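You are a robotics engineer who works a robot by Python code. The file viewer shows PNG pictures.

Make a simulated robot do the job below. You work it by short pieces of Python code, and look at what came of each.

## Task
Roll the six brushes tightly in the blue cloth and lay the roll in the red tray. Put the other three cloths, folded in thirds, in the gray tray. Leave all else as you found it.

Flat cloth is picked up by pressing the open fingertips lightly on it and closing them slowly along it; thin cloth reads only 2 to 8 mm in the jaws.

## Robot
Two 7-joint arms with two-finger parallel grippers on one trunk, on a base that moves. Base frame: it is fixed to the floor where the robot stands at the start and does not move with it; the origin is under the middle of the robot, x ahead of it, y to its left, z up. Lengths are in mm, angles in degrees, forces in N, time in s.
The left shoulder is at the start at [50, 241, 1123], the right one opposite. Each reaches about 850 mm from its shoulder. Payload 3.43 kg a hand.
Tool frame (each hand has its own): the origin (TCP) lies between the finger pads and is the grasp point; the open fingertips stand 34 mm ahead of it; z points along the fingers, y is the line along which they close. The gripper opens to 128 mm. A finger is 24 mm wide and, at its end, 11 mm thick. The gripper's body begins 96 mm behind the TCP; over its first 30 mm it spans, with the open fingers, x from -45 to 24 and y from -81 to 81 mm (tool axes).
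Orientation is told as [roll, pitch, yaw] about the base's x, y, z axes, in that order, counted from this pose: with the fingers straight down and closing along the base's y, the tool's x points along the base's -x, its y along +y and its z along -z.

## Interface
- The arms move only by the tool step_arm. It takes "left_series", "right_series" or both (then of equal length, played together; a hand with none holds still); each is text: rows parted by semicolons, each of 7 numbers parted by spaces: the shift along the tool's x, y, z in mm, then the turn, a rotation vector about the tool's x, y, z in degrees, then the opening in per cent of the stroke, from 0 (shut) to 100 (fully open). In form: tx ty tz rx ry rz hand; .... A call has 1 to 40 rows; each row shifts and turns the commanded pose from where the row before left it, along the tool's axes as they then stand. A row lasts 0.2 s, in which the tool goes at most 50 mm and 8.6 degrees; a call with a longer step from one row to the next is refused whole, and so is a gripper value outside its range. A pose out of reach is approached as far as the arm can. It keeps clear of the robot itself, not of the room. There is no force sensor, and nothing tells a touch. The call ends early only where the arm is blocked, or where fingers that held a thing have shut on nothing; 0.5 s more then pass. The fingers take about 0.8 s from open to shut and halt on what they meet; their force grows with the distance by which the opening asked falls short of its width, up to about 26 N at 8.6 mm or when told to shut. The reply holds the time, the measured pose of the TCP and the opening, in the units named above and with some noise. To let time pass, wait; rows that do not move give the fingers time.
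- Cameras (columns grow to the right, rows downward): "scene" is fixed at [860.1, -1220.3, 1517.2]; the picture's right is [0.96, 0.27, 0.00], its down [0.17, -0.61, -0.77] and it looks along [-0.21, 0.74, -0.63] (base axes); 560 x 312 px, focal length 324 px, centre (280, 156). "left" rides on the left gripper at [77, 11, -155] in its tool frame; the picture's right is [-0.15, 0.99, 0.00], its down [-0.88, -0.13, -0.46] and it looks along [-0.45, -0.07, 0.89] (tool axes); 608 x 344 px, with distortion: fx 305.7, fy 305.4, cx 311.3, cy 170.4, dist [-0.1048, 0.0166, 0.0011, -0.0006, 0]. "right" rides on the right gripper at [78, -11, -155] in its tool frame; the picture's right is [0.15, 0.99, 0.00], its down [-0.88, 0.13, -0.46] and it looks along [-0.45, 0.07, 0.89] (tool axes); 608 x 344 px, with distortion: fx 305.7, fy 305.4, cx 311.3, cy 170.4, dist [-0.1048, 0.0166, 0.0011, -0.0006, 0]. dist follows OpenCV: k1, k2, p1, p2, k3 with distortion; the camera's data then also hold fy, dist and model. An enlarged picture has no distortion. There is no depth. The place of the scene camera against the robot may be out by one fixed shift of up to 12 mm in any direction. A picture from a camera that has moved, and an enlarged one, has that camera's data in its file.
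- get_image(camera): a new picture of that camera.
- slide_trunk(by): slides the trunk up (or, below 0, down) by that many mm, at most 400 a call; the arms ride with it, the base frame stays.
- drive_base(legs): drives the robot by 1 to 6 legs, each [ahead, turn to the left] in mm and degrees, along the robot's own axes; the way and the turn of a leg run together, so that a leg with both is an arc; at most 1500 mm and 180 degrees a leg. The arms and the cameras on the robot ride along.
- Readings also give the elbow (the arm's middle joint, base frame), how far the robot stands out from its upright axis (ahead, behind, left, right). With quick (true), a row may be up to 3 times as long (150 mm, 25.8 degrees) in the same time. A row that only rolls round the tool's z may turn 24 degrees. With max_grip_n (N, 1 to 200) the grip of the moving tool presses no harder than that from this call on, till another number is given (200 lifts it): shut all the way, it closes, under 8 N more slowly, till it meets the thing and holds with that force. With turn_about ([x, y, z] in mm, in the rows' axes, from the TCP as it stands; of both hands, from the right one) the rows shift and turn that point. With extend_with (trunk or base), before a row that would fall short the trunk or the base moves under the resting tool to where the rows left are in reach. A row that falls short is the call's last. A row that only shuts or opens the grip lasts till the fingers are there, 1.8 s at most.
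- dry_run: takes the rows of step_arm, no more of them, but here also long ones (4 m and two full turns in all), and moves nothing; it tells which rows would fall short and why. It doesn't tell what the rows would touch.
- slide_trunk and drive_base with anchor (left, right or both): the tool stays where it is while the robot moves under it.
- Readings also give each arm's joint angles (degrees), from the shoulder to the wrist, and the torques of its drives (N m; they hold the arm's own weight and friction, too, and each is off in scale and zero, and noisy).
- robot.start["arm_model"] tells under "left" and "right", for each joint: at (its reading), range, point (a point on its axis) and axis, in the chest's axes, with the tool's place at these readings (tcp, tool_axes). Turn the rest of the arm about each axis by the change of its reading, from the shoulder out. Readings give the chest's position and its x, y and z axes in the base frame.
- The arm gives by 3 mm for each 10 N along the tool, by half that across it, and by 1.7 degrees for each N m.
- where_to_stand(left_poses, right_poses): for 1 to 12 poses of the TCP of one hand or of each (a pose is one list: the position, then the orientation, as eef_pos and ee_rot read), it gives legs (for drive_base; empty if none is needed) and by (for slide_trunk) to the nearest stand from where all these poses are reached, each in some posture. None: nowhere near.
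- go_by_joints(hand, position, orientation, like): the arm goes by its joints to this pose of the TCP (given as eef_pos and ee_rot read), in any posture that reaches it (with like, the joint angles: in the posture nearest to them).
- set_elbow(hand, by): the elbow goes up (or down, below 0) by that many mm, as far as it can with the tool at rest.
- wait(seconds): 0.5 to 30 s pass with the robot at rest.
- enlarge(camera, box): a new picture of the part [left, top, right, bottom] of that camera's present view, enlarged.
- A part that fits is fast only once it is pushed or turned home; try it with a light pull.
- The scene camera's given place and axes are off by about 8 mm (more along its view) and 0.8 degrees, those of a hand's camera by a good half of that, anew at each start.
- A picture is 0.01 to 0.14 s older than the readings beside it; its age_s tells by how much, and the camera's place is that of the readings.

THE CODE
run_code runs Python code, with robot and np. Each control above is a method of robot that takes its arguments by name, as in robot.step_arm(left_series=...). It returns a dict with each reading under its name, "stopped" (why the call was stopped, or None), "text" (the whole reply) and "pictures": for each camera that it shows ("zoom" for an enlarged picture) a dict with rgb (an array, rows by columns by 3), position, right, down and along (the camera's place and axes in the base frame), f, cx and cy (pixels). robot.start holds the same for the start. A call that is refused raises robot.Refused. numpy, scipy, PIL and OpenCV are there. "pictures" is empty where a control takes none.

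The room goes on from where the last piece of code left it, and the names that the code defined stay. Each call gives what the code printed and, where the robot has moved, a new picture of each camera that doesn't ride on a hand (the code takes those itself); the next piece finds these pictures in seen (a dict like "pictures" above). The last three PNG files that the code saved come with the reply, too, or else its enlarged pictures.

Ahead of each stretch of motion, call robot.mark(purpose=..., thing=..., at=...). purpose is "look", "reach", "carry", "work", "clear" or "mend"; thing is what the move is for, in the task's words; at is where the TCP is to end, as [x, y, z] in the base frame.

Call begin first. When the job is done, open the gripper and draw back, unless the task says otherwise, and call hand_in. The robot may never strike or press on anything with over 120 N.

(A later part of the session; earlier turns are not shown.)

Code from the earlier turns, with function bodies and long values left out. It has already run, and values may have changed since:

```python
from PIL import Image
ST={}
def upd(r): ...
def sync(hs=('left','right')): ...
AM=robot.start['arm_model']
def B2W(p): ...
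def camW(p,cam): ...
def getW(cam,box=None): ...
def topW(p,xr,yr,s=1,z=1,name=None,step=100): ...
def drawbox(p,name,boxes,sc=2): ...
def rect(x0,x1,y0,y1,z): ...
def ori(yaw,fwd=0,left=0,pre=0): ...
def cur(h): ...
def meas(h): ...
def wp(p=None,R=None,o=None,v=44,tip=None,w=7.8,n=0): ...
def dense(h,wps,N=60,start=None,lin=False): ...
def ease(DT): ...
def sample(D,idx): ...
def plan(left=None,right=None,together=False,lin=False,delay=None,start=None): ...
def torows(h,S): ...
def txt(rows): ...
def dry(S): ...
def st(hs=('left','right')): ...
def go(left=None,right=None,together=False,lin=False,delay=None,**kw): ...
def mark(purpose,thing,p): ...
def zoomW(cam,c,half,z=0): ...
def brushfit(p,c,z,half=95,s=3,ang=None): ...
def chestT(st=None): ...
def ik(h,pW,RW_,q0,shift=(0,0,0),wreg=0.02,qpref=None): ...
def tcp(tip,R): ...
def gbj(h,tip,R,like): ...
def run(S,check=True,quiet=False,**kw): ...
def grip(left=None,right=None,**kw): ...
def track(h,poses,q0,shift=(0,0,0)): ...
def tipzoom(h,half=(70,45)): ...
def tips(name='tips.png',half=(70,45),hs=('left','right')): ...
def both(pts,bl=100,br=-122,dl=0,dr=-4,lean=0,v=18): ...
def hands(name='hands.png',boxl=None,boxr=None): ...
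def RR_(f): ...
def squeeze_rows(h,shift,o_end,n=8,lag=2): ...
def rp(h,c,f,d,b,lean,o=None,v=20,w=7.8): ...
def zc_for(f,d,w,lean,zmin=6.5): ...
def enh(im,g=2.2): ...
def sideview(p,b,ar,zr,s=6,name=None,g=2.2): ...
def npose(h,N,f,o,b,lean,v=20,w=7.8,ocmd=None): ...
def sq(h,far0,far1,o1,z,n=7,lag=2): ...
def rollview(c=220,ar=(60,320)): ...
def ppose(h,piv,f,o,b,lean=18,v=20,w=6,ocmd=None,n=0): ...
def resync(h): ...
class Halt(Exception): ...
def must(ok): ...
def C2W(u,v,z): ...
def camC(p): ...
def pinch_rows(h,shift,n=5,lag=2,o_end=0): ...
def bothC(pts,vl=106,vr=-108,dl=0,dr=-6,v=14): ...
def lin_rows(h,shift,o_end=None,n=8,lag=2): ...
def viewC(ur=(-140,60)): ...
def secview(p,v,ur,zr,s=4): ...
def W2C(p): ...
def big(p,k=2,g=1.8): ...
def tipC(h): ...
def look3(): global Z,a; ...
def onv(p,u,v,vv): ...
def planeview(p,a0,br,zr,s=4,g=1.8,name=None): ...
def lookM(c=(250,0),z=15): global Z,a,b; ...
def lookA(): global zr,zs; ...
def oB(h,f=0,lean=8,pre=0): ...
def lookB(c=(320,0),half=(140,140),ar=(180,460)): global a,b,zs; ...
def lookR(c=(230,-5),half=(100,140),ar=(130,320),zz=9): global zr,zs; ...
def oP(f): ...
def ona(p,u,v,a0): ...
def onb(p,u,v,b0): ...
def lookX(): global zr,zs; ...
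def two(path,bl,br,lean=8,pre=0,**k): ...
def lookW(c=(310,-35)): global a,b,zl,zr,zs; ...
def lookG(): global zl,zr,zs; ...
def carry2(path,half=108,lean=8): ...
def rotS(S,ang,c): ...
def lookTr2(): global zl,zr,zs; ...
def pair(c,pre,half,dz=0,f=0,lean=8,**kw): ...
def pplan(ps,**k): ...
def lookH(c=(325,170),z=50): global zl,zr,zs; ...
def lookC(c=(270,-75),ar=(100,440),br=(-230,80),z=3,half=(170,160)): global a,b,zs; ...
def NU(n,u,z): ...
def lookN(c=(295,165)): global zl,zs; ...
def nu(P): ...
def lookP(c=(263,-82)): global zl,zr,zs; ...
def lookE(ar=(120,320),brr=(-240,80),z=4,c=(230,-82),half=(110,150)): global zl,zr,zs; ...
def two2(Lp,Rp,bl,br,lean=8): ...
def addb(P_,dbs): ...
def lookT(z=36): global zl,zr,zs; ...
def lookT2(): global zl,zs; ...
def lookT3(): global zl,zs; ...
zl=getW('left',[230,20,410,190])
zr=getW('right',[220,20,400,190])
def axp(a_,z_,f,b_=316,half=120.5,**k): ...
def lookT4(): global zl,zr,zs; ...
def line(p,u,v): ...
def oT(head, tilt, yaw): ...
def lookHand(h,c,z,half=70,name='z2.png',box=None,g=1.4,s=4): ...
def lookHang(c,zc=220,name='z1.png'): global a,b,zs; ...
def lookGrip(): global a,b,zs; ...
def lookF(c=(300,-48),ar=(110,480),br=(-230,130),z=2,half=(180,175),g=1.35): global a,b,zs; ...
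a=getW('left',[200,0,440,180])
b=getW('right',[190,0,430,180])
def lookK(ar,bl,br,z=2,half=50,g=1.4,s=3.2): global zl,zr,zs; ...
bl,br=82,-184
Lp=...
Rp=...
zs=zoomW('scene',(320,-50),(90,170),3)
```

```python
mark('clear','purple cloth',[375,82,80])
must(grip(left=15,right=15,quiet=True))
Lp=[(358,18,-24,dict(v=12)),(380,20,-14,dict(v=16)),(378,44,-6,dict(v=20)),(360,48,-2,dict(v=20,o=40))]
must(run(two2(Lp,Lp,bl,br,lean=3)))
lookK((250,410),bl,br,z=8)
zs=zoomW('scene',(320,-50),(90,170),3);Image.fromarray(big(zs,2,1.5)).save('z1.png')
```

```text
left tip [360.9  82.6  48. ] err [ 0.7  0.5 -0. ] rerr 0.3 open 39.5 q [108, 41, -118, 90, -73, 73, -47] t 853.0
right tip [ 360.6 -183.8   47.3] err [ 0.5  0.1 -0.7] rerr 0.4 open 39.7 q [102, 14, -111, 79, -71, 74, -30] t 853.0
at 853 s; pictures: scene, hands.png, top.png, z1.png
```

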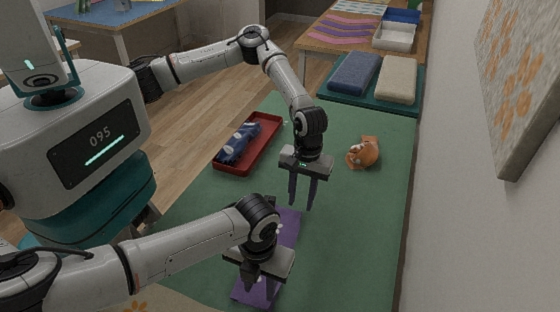

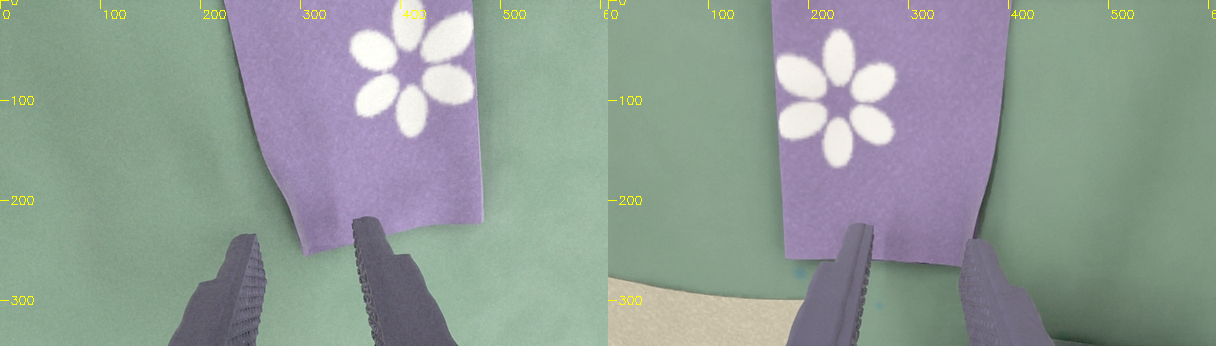

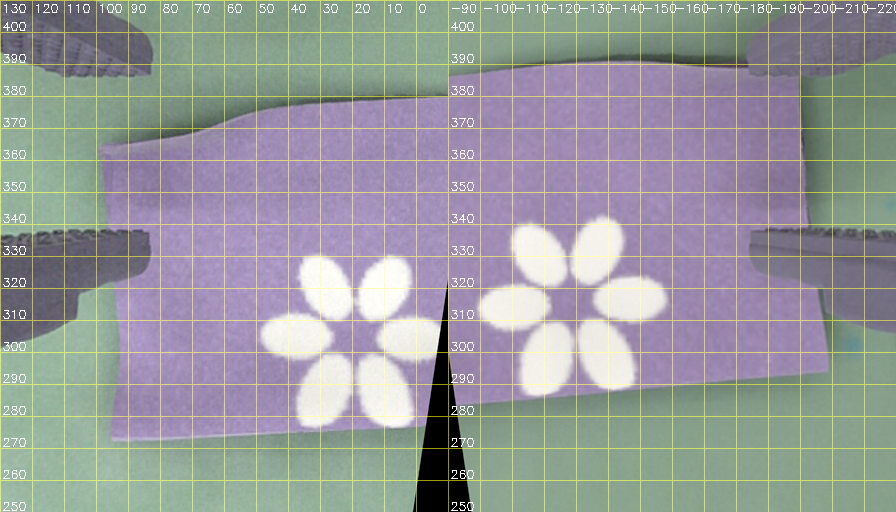

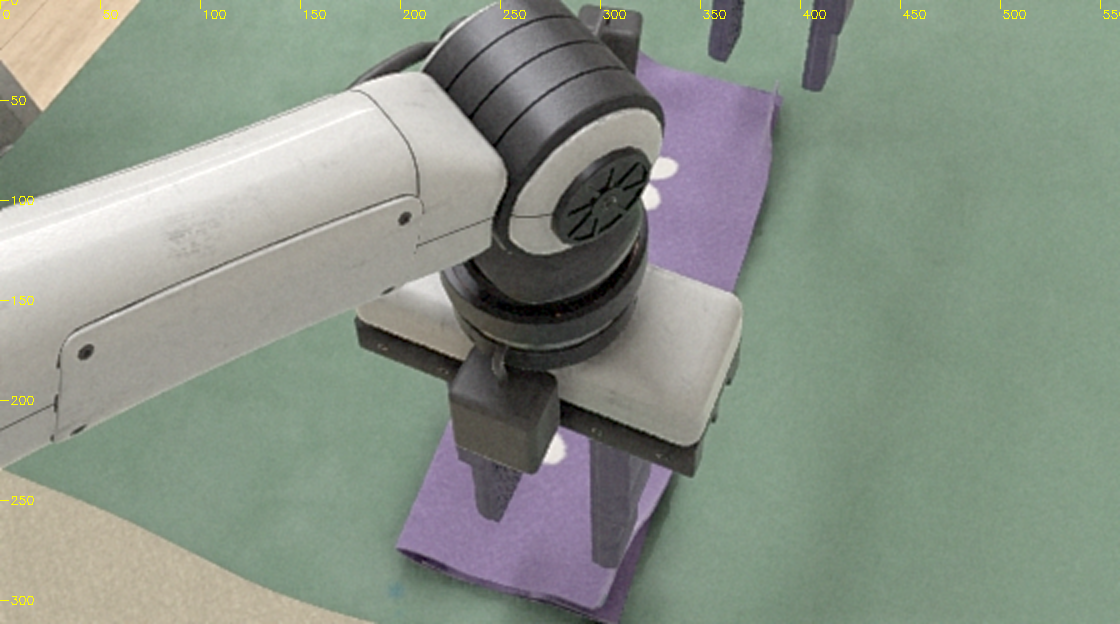

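```python
def oE(h,f=0,lean=5,pre=0): return ori(0,fwd=f,left=-lean if h=='left' else lean,pre=pre)
mark('reach','purple cloth',[320,80,66])
S=plan(left=[wp(tip=[340,82,52],R=ori(45,left=-4)),wp(tip=[320,80,32],R=oE('left',pre=3),o=38)],right=[wp(tip=[350,-186,52],R=ori(-45,left=4)),wp(tip=[341,-187,32],R=oE('right',pre=4),o=38)],together=True)
print(dry(S));must(run(S))
def lookEnds(ac,bl,br,z=5,g=1.4):
    global zl,zr,zs
    zl=getW('left',[150,20,470,220]);zr=getW('right',[150,20,470,220]);Image.fromarray(np.hstack([big(zl,1,g),big(zr,1,g)])).save('hands.png')
    r10=lambda x:int(round(x/10)*10);ar=(r10(ac)-80,r10(ac)+80)
    Image.fromarray(enh(np.hstack([topW(zl,ar,(r10(bl)-70,r10(bl)+60),3.6,z,step=10),topW(zr,ar,(r10(br)-60,r10(br)+70),3.6,z,step=10)]),g)).save('top.png')
lookEnds(330,80,-187)
```

```text
every row is in reach
left tip [320.8  80.1  32.4] err [0.9 0.1 0.4] rerr 0.2 open 39.5 q [105, 50, -114, 103, -80, 71, -128] t 856.4
right tip [ 340.9 -186.7   31.6] err [-0.2  0.3 -0.4] rerr 0.2 open 39.7 q [98, 19, -105, 88, -80, 73, -117] t 856.4
at 856 s; pictures: scene, hands.png, top.png
```

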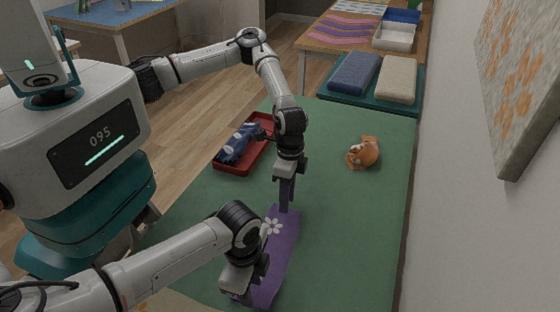

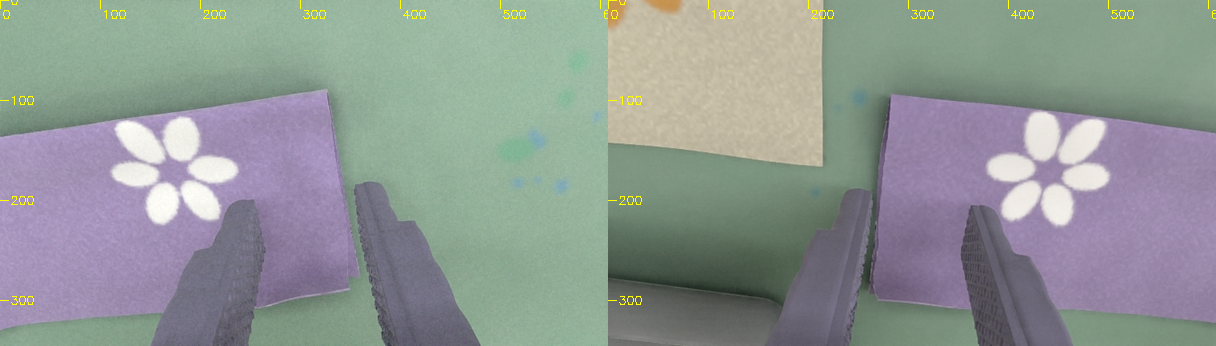

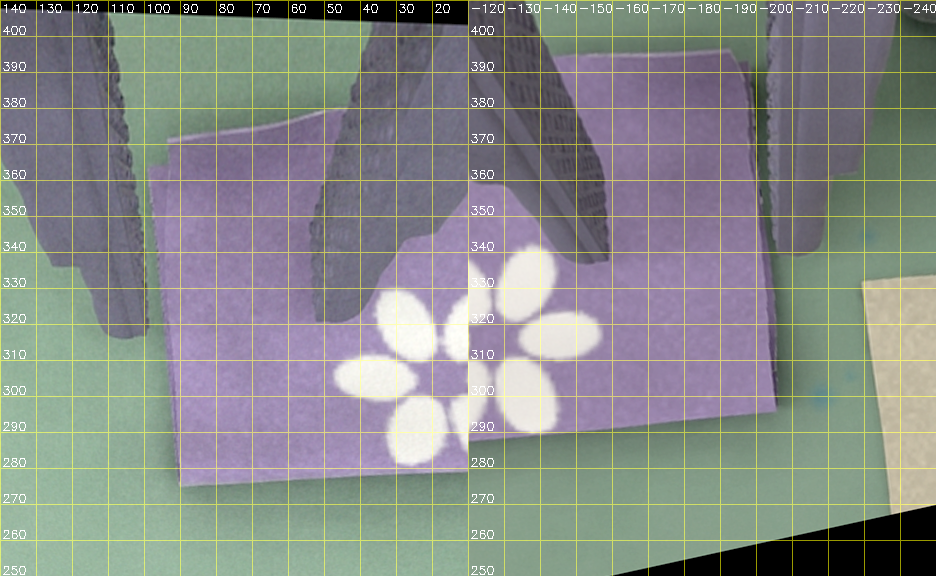

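```python
mark('reach','purple cloth',[320,70,38])
must(go(left=[wp(tip=[319.5,78.5,3.8],v=12)],right=[wp(tip=[342,-186,4.2],v=12)]))
must(run({'left':pinch_rows('left',[0.6,-12,0],n=7),'right':pinch_rows('right',[-0.8,12,0],n=7)},check=False))
mark('carry','purple cloth',[322,70,80])
must(go(left=[wp(tip=[321,69,22],v=8),wp(tip=[321,72,48],v=12)],right=[wp(tip=[341,-176,22],v=8),wp(tip=[341,-179,48],v=12)],together=True))
lookEnds(330,80,-187,z=40)
zs=zoomW('scene',(330,-50),(90,170),30);Image.fromarray(big(zs,2,1.5)).save('z1.png')
```

```text
left tip [320.3  78.8   4.9] err [0.8 0.3 1.1] rerr 0.1 open 39.5 q [102, 49, -115, 102, -83, 68, -127] t 857.6
right tip [ 342.5 -186.     5.7] err [0.4 0.1 1.5] rerr 0.3 open 39.7 q [95, 18, -106, 86, -82, 71, -117] t 857.6
left tip [321.1  67.7   7.9] err [0.7 1.3 4.1] rerr 0.5 open 6.7 q [102, 48, -115, 103, -83, 68, -125] t 860.7
right tip [ 341.6 -174.     5.7] err [ 0.3 -0.1  1.5] rerr 0.3 open 7.0 q [95, 16, -106, 85, -82, 71, -117] t 860.7
left tip [321.5  71.4  48.7] err [ 0.4 -0.5  0.7] rerr 0.3 open 3.4 q [106, 49, -112, 104, -79, 73, -126] t 862.4
right tip [ 341.  -177.5   48.5] err [-0.   1.2  0.4] rerr 0.6 open 6.7 q [98, 18, -103, 87, -79, 75, -117] t 862.4
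at 863 s; pictures: scene, hands.png, top.png, z1.png
```

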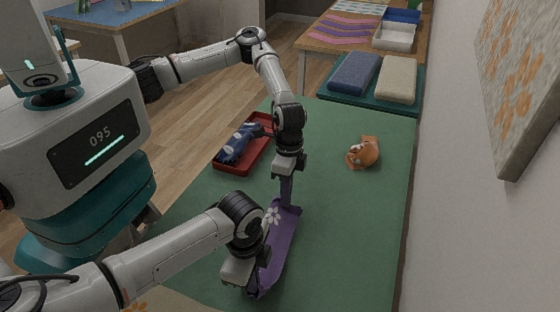

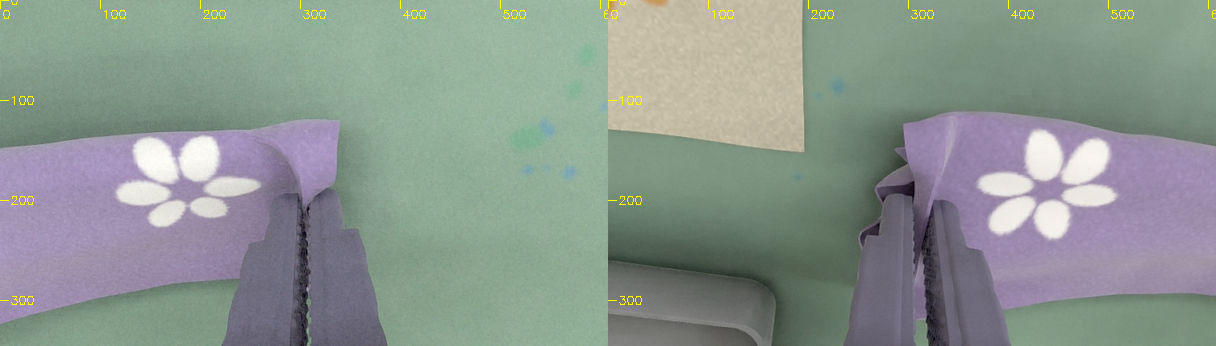

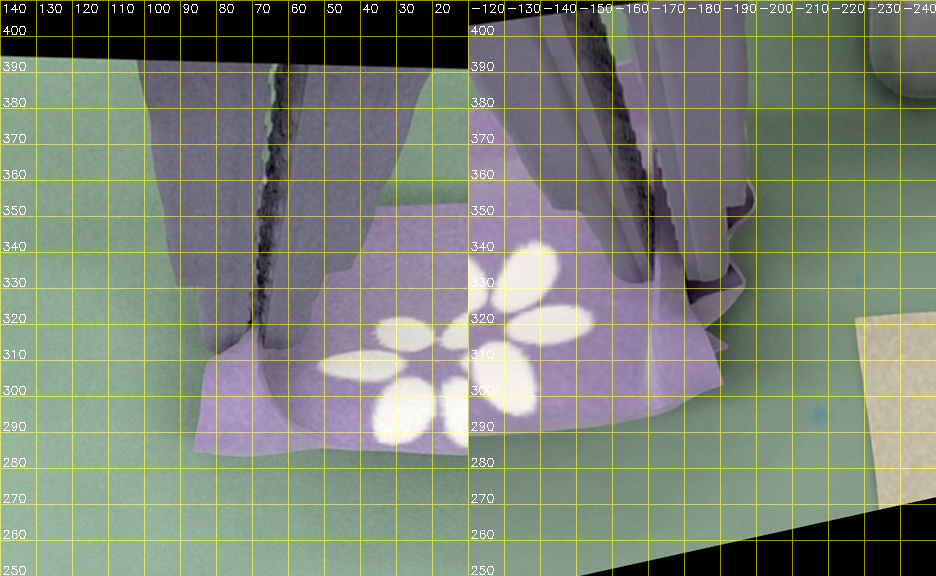

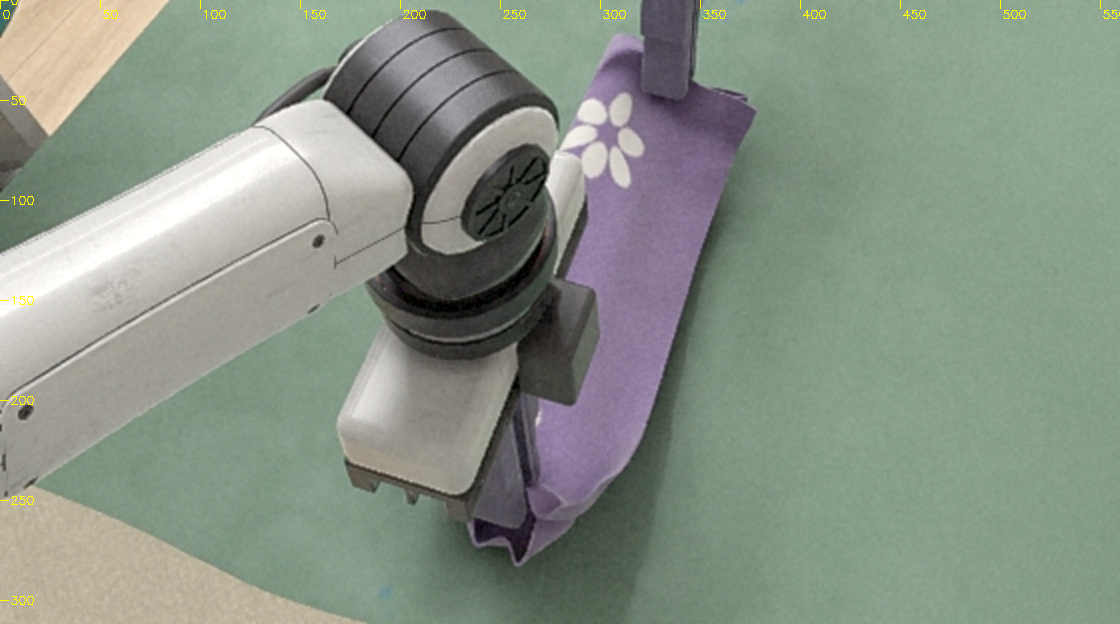

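```python
zs=zoomW('scene',(325,70),(60,50),35);Image.fromarray(big(zs,2,1.7)).save('z1.png')
zs2=zoomW('scene',(345,-185),(60,40),35);Image.fromarray(big(zs2,2,1.9)).save('z3.png')
zl=getW('left',[250,70,370,170]);Image.fromarray(big(zl,2,1.5)).save('z2.png')
```

```text
at 863 s; pictures: z1.png, z3.png, z2.png
```

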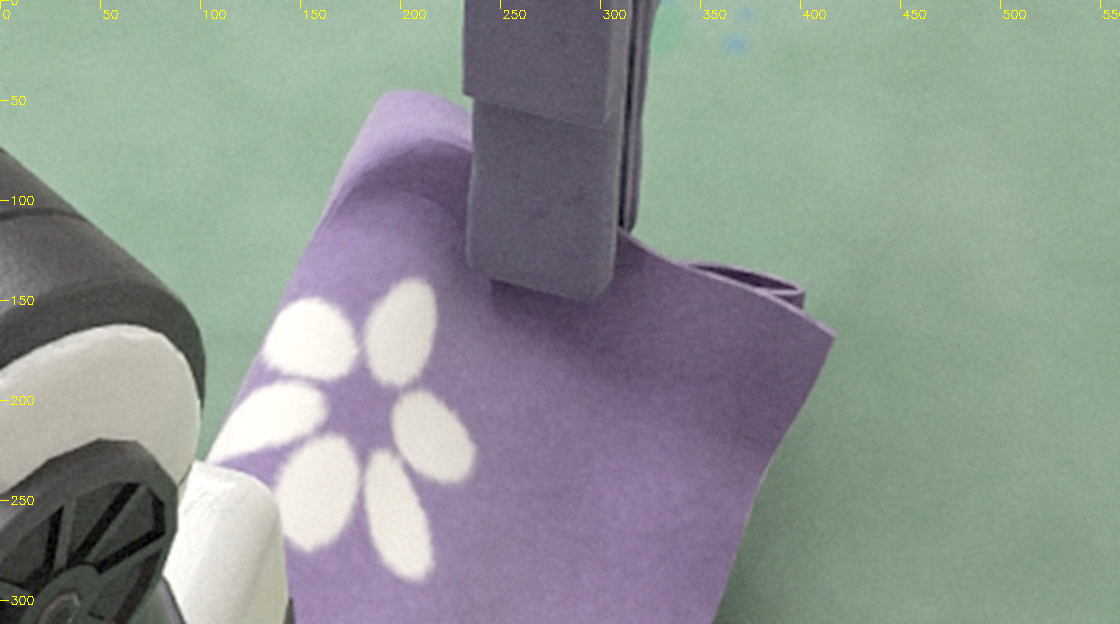

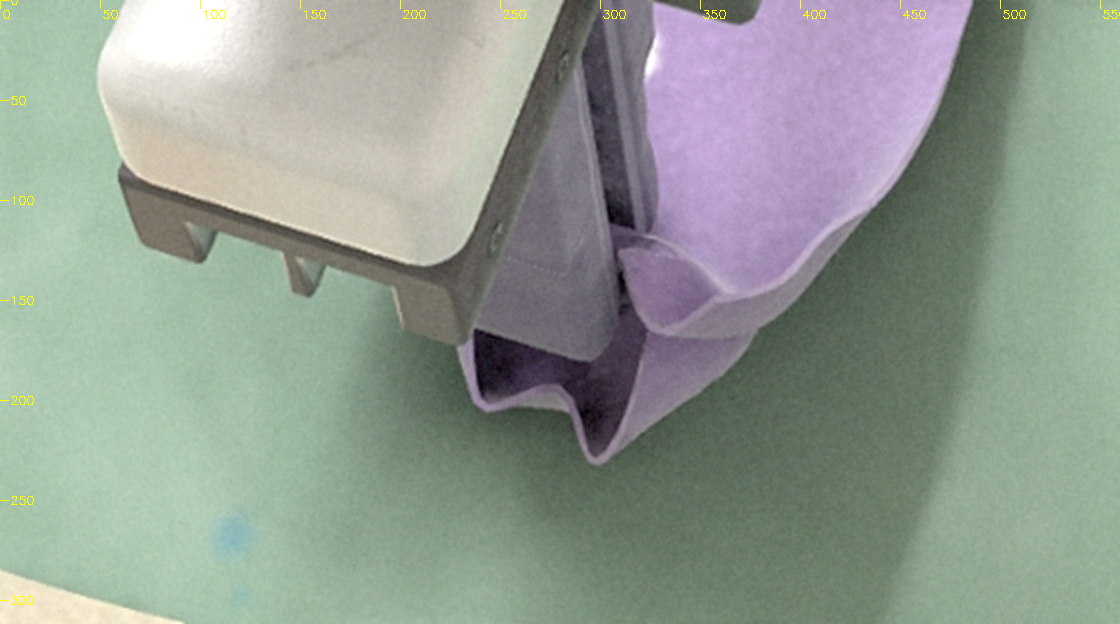

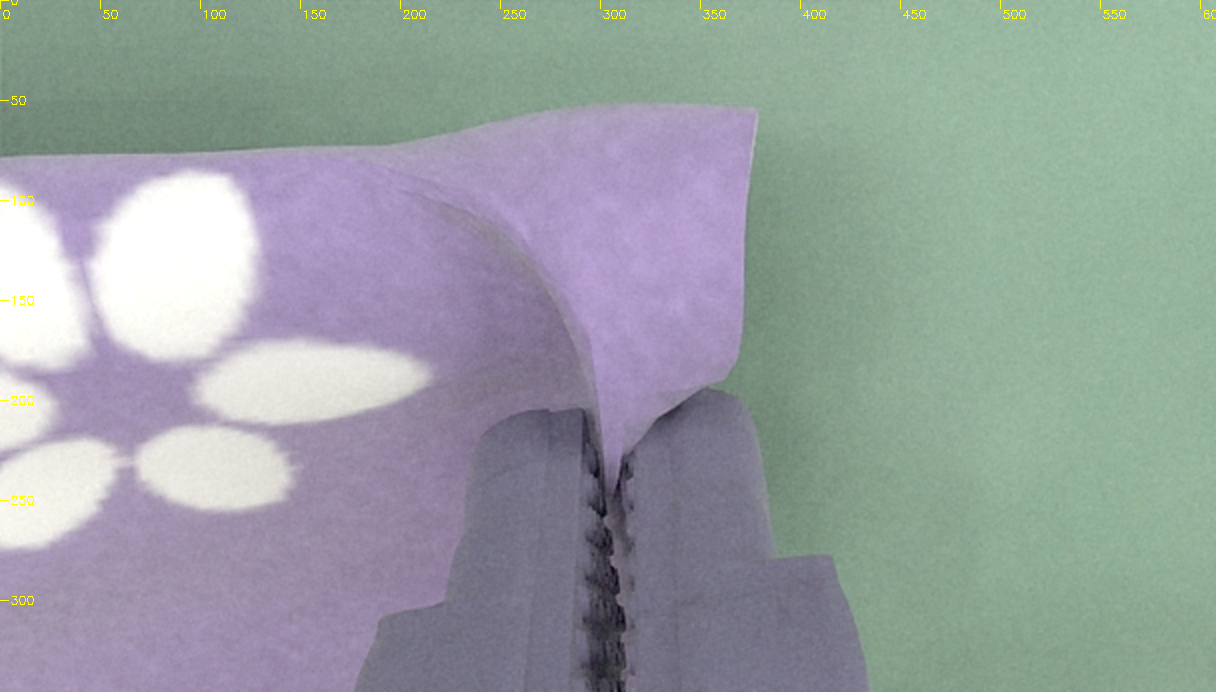

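```python
print(onb(zs,403,145,90),onb(zs,417,168,85))
must(go(left=[wp(tip=[321,70,83],v=8)],right=[wp(tip=[341,-177,83],v=8)],together=True))
zs=zoomW('scene',(330,-50),(100,175),60);Image.fromarray(big(zs,2,1.5)).save('z1.png')
zs2=zoomW('scene',(325,70),(70,60),65);Image.fromarray(big(zs2,2,1.7)).save('z2.png')
zl=getW('left',[150,20,470,220]);zr=getW('right',[150,20,470,220]);Image.fromarray(np.hstack([big(zl,1,1.4),big(zr,1,1.4)])).save('hands.png')
```

```text
[363.15050078  90.          32.98041373] [370.22094123  85.          29.28375692]
left tip [322.2  70.6  83.5] err [1.1 0.6 0.5] rerr 0.3 open 3.4 q [110, 49, -111, 103, -76, 77, -126] t 864.3
right tip [ 341.  -176.5   82.9] err [-0.1  0.3 -0.1] rerr 0.3 open 6.6 q [102, 18, -102, 87, -75, 78, -118] t 864.3
at 864 s; pictures: scene, z1.png, z2.png, hands.png
```

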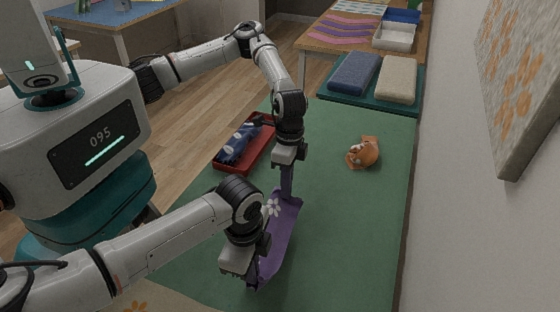

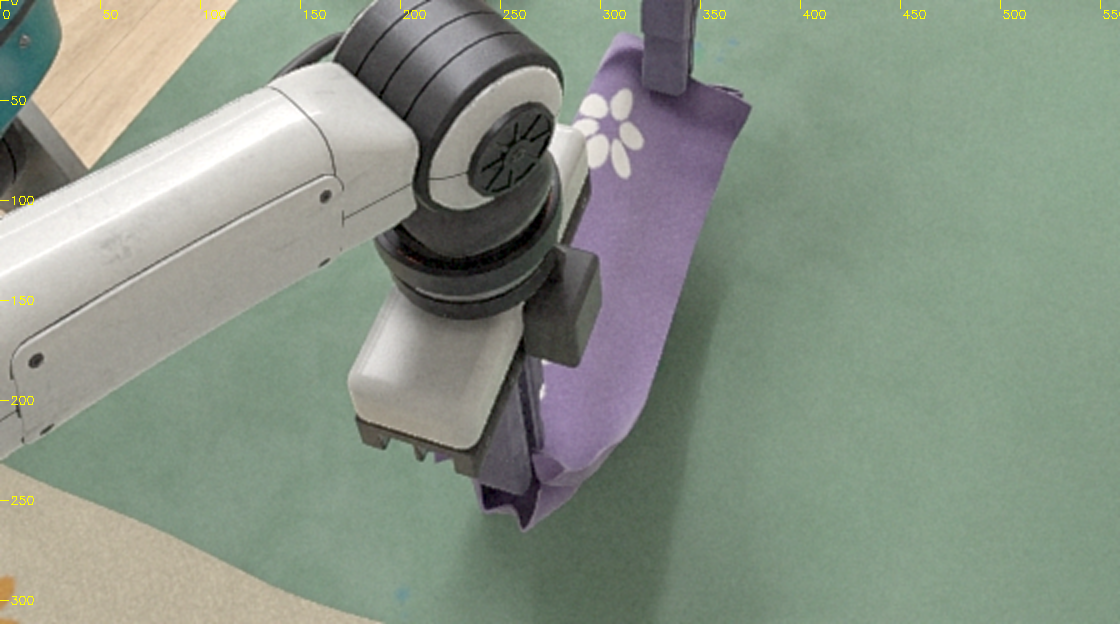

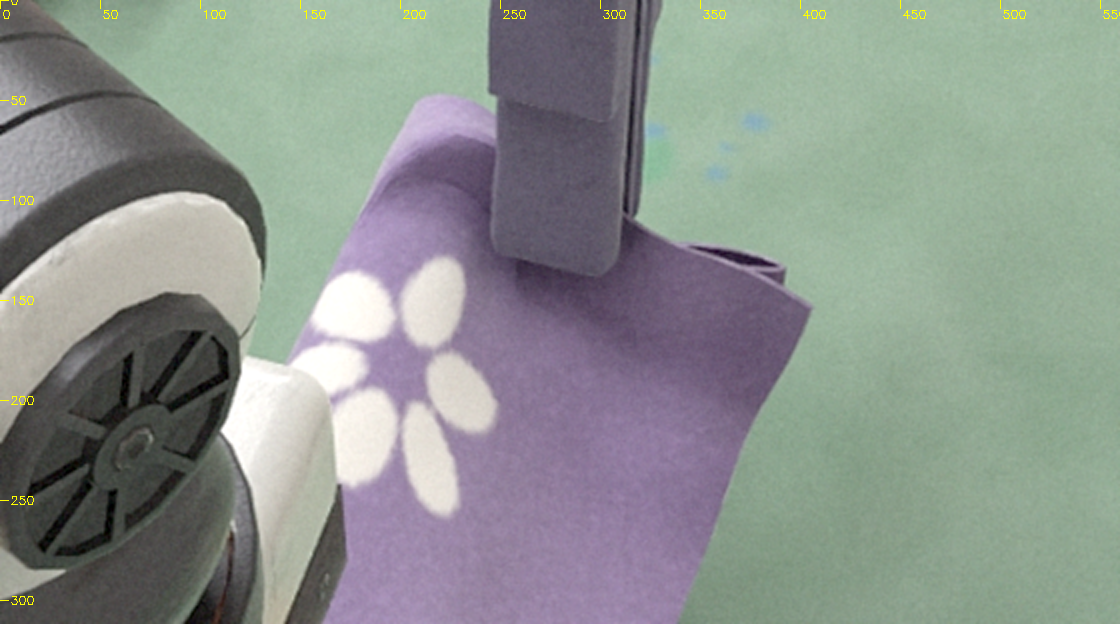

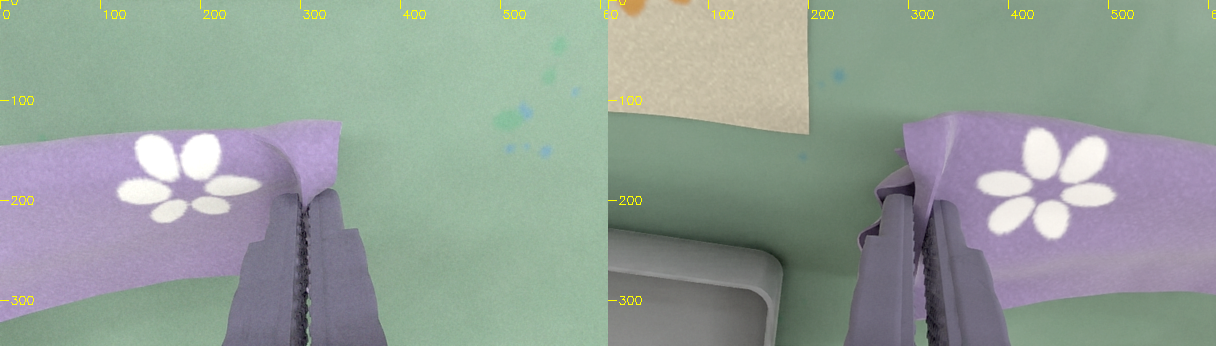

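```python
def pairE(c,pre,half,f=0,fl=None,lean=5,leanl=None,**kw):
    d=np.array([-np.sin(np.radians(pre)),np.cos(np.radians(pre)),0])*half;c=np.array(c,float)
    return wp(tip=c+d,R=oE('left',f=f if fl is None else fl,lean=lean if leanl is None else leanl,pre=pre),**kw),wp(tip=c-d,R=oE('right',f=f,lean=lean,pre=pre),**kw)
mark('carry','purple cloth',[485,-285,150])
PT=[pairE([350,-130,128],3.5,123.5,f=4,v=30),pairE([440,-330,132],1,123.5,f=12,leanl=8,v=34),pairE([494,-418,120],0,123.5,f=17,leanl=12,v=24)]
print(dry(pplan(PT+[pairE([496,-418,22],0,123.5,f=17,leanl=12)])))
must(run(pplan(PT)))
def lookTray(z=50,g=1.5):
    global a,b
    a,b=hands()
    Image.fromarray(enh(np.hstack([topW(a,(370,630),(-430,-200),2.4,z,step=20),topW(b,(370,630),(-650,-410),2.4,z,step=20)]),g)).save('top.png')
lookTray()
```

```text
left hand would fall short: row 15 (row 15: the arm would meet the robot's body; short by 14.0 mm and 1.0 degrees; no clear posture reaches the last pose from here; it does with the base 300.0 mm ahead and 0.0 to the left; with extend_with the robot looks for a place from which the rows are in reach)
NOT RUN: left hand would fall short: row 15 (row 15: the arm would meet the robot's body; short by 12.0 mm and 1.0 degrees; no clear posture reaches the last pose from here; it does with the base 200.0 mm ahead and 0.0 to the left; it does with the tool turned by [-28.0, 3.0, -9.0] degrees about the base axes; with extend_with the robot looks for a place from which the rows are in reach)
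Traceback (most recent call last):
  File "code323", line 7, in <module>
    must(run(pplan(PT)))
    ~~~~^^^^^^^^^^^^^^^^
  File "code58", line 4, in must
    if not ok: raise Halt('stopped')
               ^^^^^^^^^^^^^^^^^^^^^
Halt: stopped
at 864 s; pictures: scene
```

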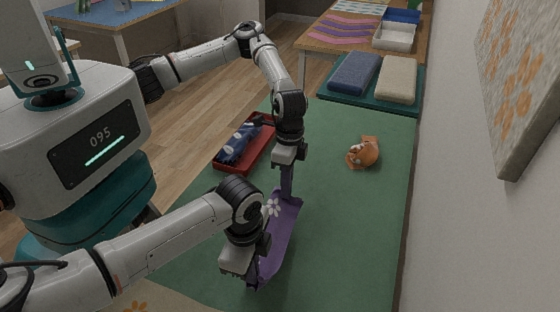

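```python
mark('carry','purple cloth',[485,-285,150])
must(run(pplan([pairE([340,-75,130],4,123.5,f=3,v=20)]),quiet=True))
r=upd(robot.drive_base(legs=[[-22,-13]]));print(r['stopped'],ST['robot x, y, heading'],B2W([*ST['robot x, y, heading'][:2],797]));sync();st()
PT=[pairE([420,-320,134],-4,123.5,f=12,leanl=8,v=30),pairE([492,-418,120],0,123.5,f=19,leanl=11,v=24)]
print(dry(pplan(PT+[pairE([496,-418,22],0,123.5,f=19,leanl=11)])))
must(run(pplan(PT)))
def lookTray(z=50,g=1.5):
    global a,b
    a,b=hands()
    Image.fromarray(enh(np.hstack([topW(a,(370,630),(-430,-200),2.4,z,step=20),topW(b,(370,630),(-650,-410),2.4,z,step=20)]),g)).save('top.png')
lookTray()
```

```text
None [231.0, -794.8, -19.3] [-159.04252366 -150.23866039    0.        ]
left tip [342.9 -59.  130.7] err [0. 0. 0.] rerr 0.0 open 3.2 q [114, 46, -108, 103, -74, 80, -123] t 866.9
right tip [ 303.7 -303.2  130.1] err [0. 0. 0.] rerr 0.0 open 6.6 q [107, 22, -100, 89, -74, 81, -118] t 866.9
right hand would fall short: row 11, 12, 14 (row 11: joint 7 at its end (1 is at the shoulder); short by 3.0 mm and 0.0 degrees; another posture of the arm reaches the last pose; with extend_with the robot looks for a place from which the rows are in reach)
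NOT RUN: right hand would fall short: row 12, 13 (row 12: joint 7 at its end (1 is at the shoulder); short by 15.0 mm and 1.0 degrees; another posture of the arm reaches the last pose; with extend_with the robot looks for a place from which the rows are in reach)
Traceback (most recent call last):
  File "code324", line 6, in <module>
    must(run(pplan(PT)))
    ~~~~^^^^^^^^^^^^^^^^
  File "code58", line 4, in must
    if not ok: raise Halt('stopped')
               ^^^^^^^^^^^^^^^^^^^^^
Halt: stopped
at 867 s; pictures: scene
```

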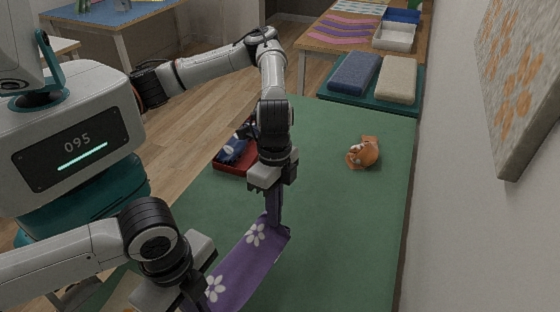

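```python
def pairT(c,half,f,fl,yr=0,yl=0,lean=5,leanl=11,pre=0,**kw):
    d=np.array([-np.sin(np.radians(pre)),np.cos(np.radians(pre)),0])*half;c=np.array(c,float)
    return wp(tip=c+d,R=ori(yl,fwd=fl,left=-leanl,pre=pre),**kw),wp(tip=c-d,R=ori(yr,fwd=f,left=lean,pre=pre),**kw)
for f,yr,ln in((19,-10,5),(24,0,5),(24,-6,2),(22,0,-3),(22,-8,-3)):
    PT=[pairT([420,-320,134],123.5,14,12,yr=yr*0.6,leanl=8,pre=-4,v=30),pairT([492,-418,120],123.5,f,19,yr=yr,lean=ln,v=24)]
    print(f,yr,ln,dry(pplan(PT+[pairT([496,-418,22],123.5,f,19,yr=yr,lean=ln)]))[:150])
print(AM['right']['range'],AM['left']['range'])
```

```text
19 -10 5 right hand would fall short: row 15 (row 15: joint 7 at its end (1 is at the shoulder); short by 13.0 mm and 0.0 degrees; another posture of the arm r
24 0 5 right hand would fall short: row 12, 14 (row 12: joint 7 at its end (1 is at the shoulder); short by 8.0 mm and 1.0 degrees; another posture of the ar
24 -6 2 every row is in reach
22 0 -3 every row is in reach
22 -8 -3 every row is in reach
[[-66.0, 170.0], [-23.0, 147.0], [-147.0, 147.0], [2.0, 144.0], [-164.0, 164.0], [-115.0, 115.0], [-172.0, 172.0]] [[-66.0, 170.0], [-23.0, 147.0], [-147.0, 147.0], [2.0, 144.0], [-164.0, 164.0], [-115.0, 115.0], [-172.0, 172.0]]
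at 867 s; pictures: scene
```

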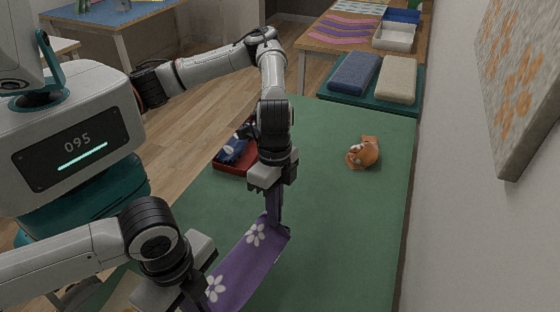

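```python
PT=[pairT([420,-320,134],123.5,14,12,leanl=8,lean=2,pre=-4,v=30),pairT([490,-418,120],123.5,22,19,lean=-3,v=24)]
must(run(pplan(PT)))
def lookTray(z=50,g=1.5):
    global a,b
    a,b=hands()
    Image.fromarray(enh(np.hstack([topW(a,(370,630),(-430,-200),2.4,z,step=20),topW(b,(370,630),(-650,-410),2.4,z,step=20)]),g)).save('top.png')
lookTray()
Image.fromarray(np.hstack([big(a,1,1.5),big(b,1,1.5)])).save('hands.png')
```

```text
left tip [ 490.1 -295.1  120.1] err [ 0.  -0.7  0.1] rerr 0.3 open 3.2 q [102, 3, -106, 53, -83, 67, -119] t 870.9
right tip [ 489.  -541.6  119.6] err [-0.9 -0.  -0.4] rerr 0.1 open 6.6 q [98, 24, -100, 49, -87, 69, -167] t 870.9
at 871 s; pictures: scene, top.png, hands.png
```

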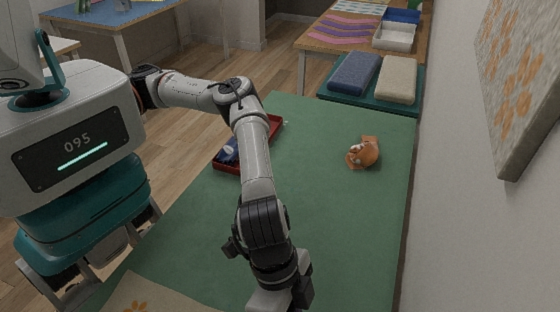

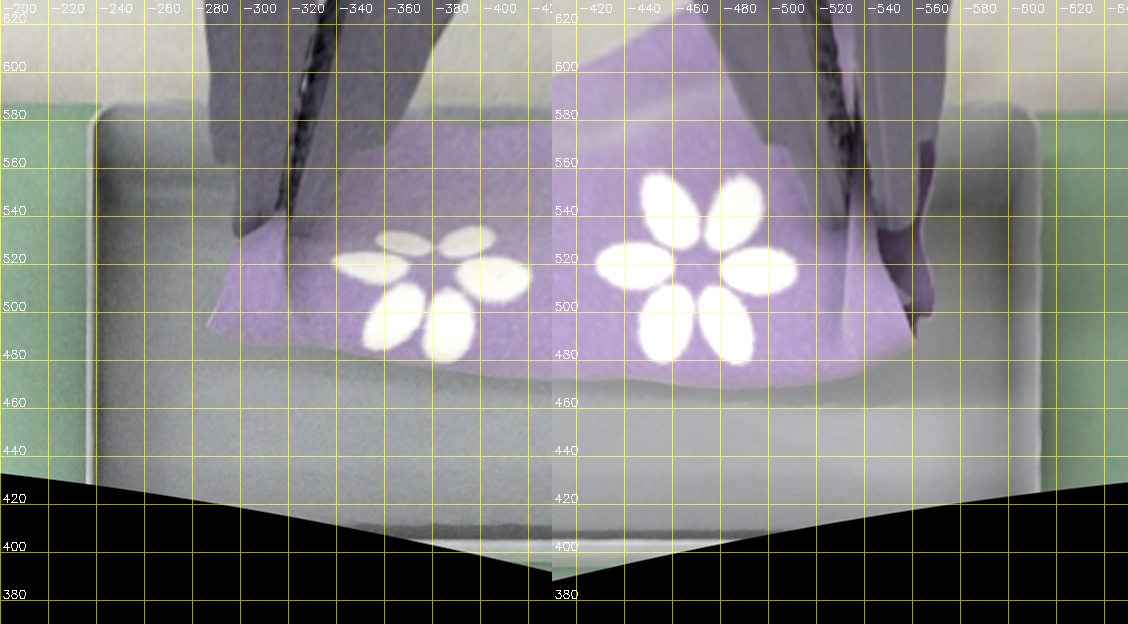

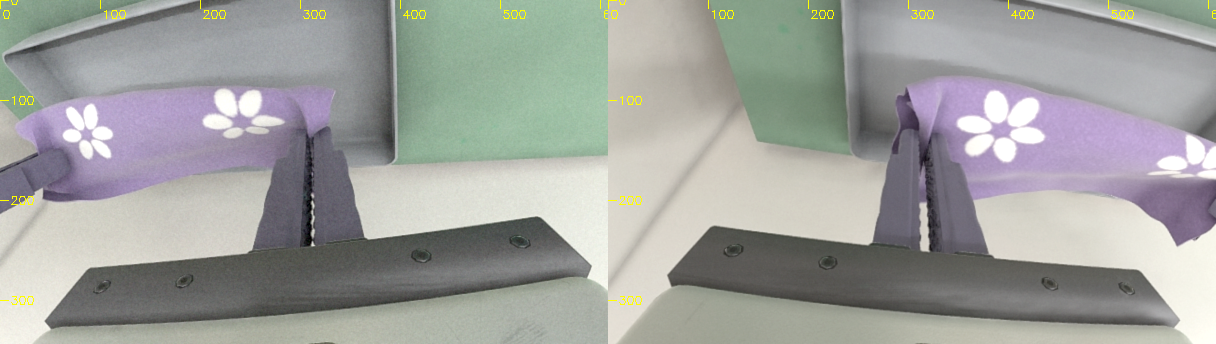

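```python
import inspect
st();lookTray(50)
s_=getW('scene');Image.fromarray(big(s_,2,1.3)).save('z1.png')
```

```text
left tip [ 490.1 -295.1  120.1] err [ 0.  -0.7  0.1] rerr 0.3 open 3.2 q [102, 3, -106, 53, -83, 67, -119] t 870.9
right tip [ 489.  -541.6  119.6] err [-0.9 -0.  -0.4] rerr 0.1 open 6.6 q [98, 24, -100, 49, -87, 69, -167] t 870.9
at 871 s; pictures: hands.png, top.png, z1.png
```

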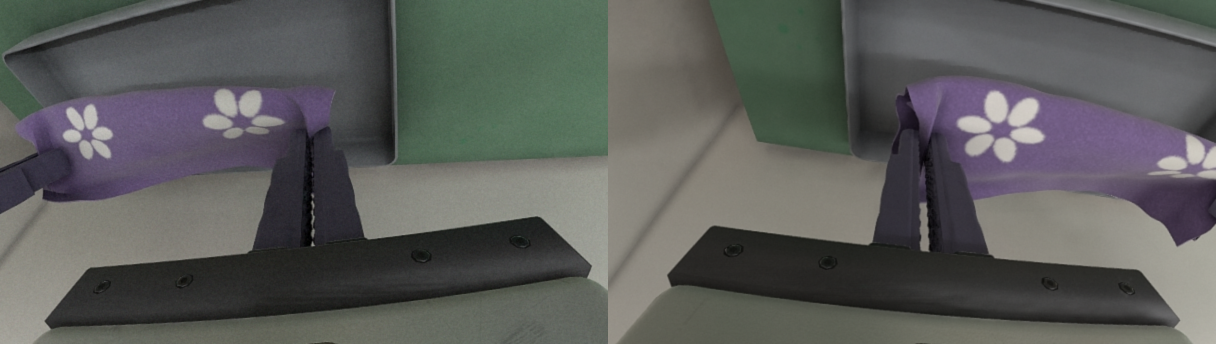

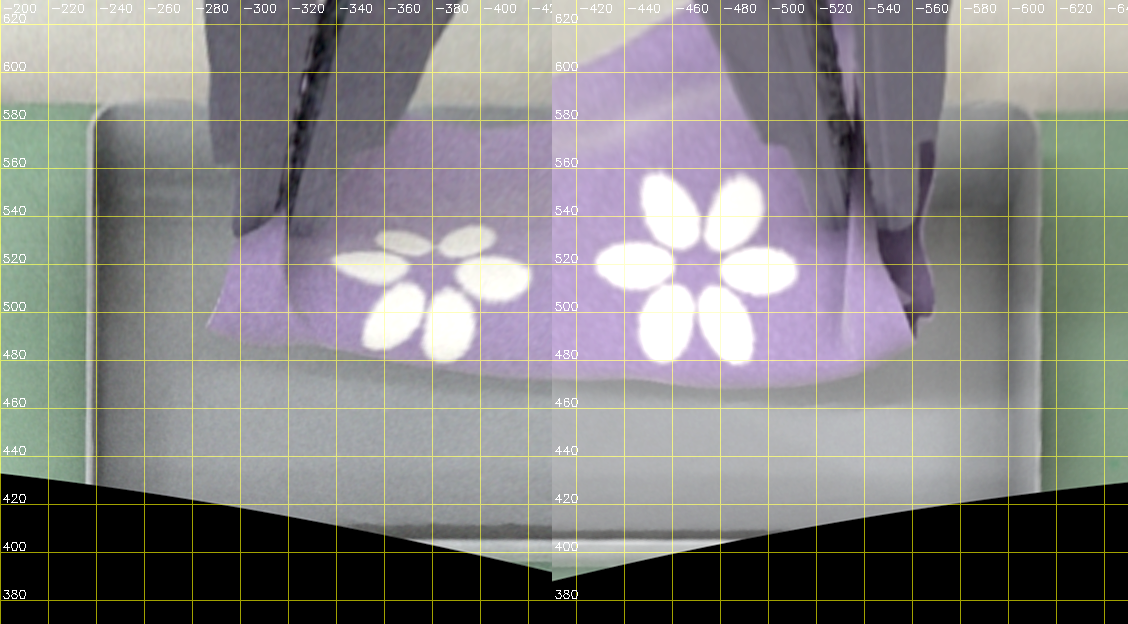

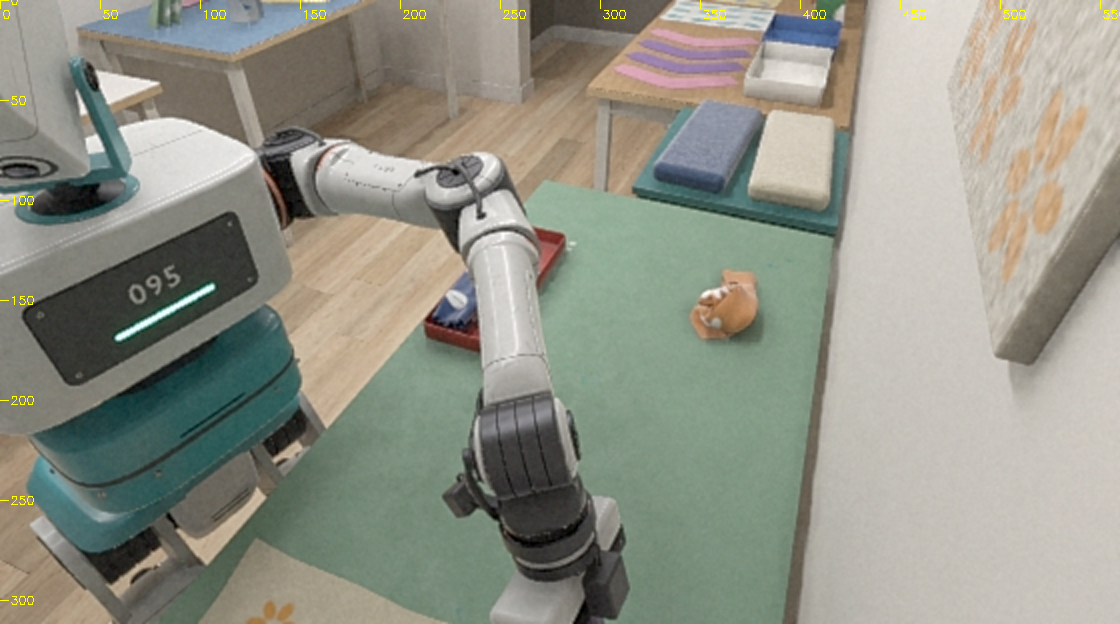

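```python
mark('carry','purple cloth folded in thirds, into the gray tray',[495,-420,52])
S=pplan([pairT([495,-420,19],123.5,22,19,lean=-3,v=30)])
must(run(S))
lookTray(8)
```

```text
left tip [ 495.1 -296.9   20.1] err [ 0.1 -0.6  1.1] rerr 0.3 open 3.2 q [92, 1, -109, 50, -88, 58, -118] t 872.5
right tip [ 494.2 -543.3   19. ] err [-0.7  0.3  0. ] rerr 0.2 open 6.6 q [88, 22, -101, 45, -90, 60, -168] t 872.5
at 873 s; pictures: scene, hands.png, top.png
```

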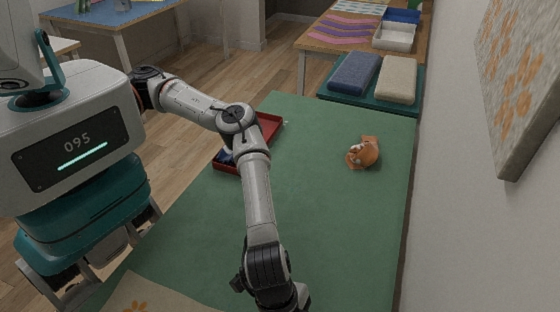

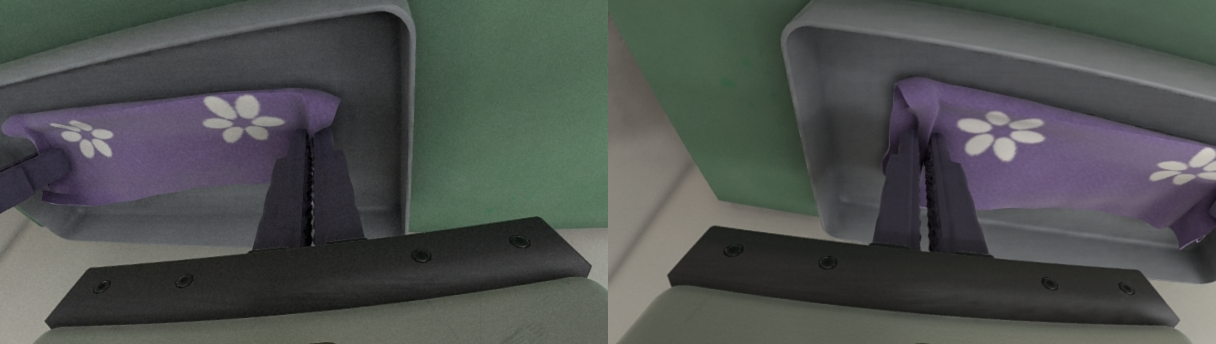

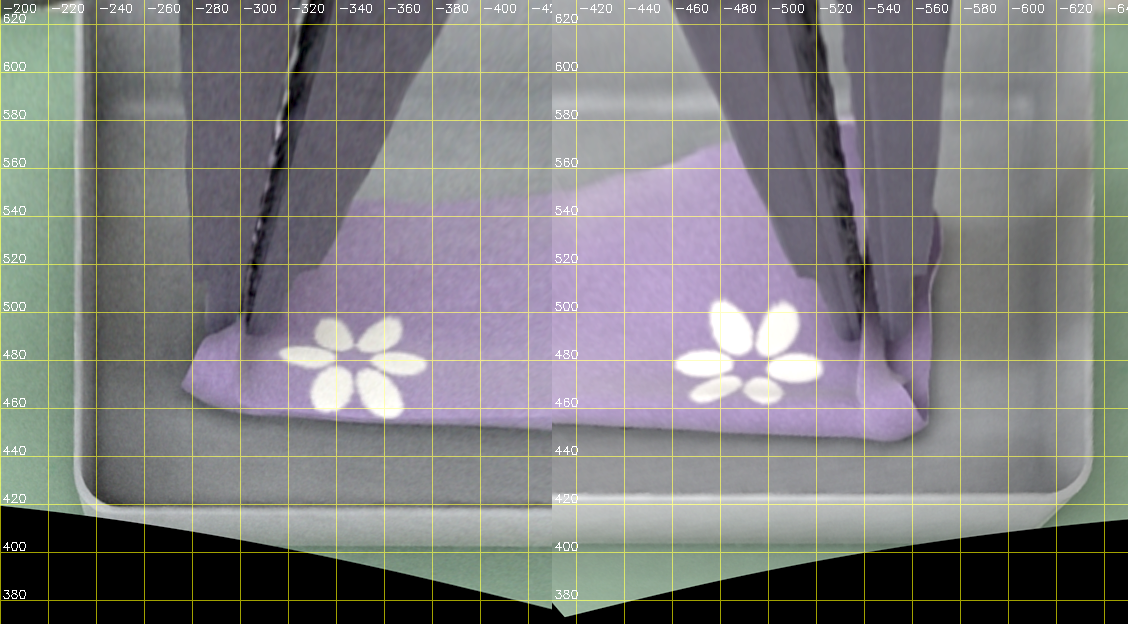

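```python
mark('clear','purple cloth',[470,-420,150])
S={'left':lin_rows('left',[0,12,0],24,n=5),'right':lin_rows('right',[0,-13,0],26,n=5)}
must(run(S,check=False))
S=pplan([pairT([490,-420,70],137,22,19,lean=-3,v=30)])
must(run(S))
lookTray(8)
```

```text
left tip [ 495.6 -284.3   19.4] err [0.6 0.  0.4] rerr 0.3 open 24.3 q [93, 4, -110, 53, -88, 58, -117] t 879.2
right tip [ 493.8 -556.6   18.7] err [-1.1 -0.1 -0.3] rerr 0.1 open 25.6 q [88, 23, -101, 43, -89, 60, -170] t 879.2
left tip [ 489.8 -282.7   70.2] err [-0.2  0.1  0.2] rerr 0.3 open 24.3 q [98, 6, -108, 57, -87, 62, -116] t 880.3
right tip [ 489.  -558.1   70.4] err [-1.  -1.   0.4] rerr 0.1 open 25.6 q [94, 25, -102, 48, -87, 64, -169] t 880.3
at 880 s; pictures: scene, hands.png, top.png
```

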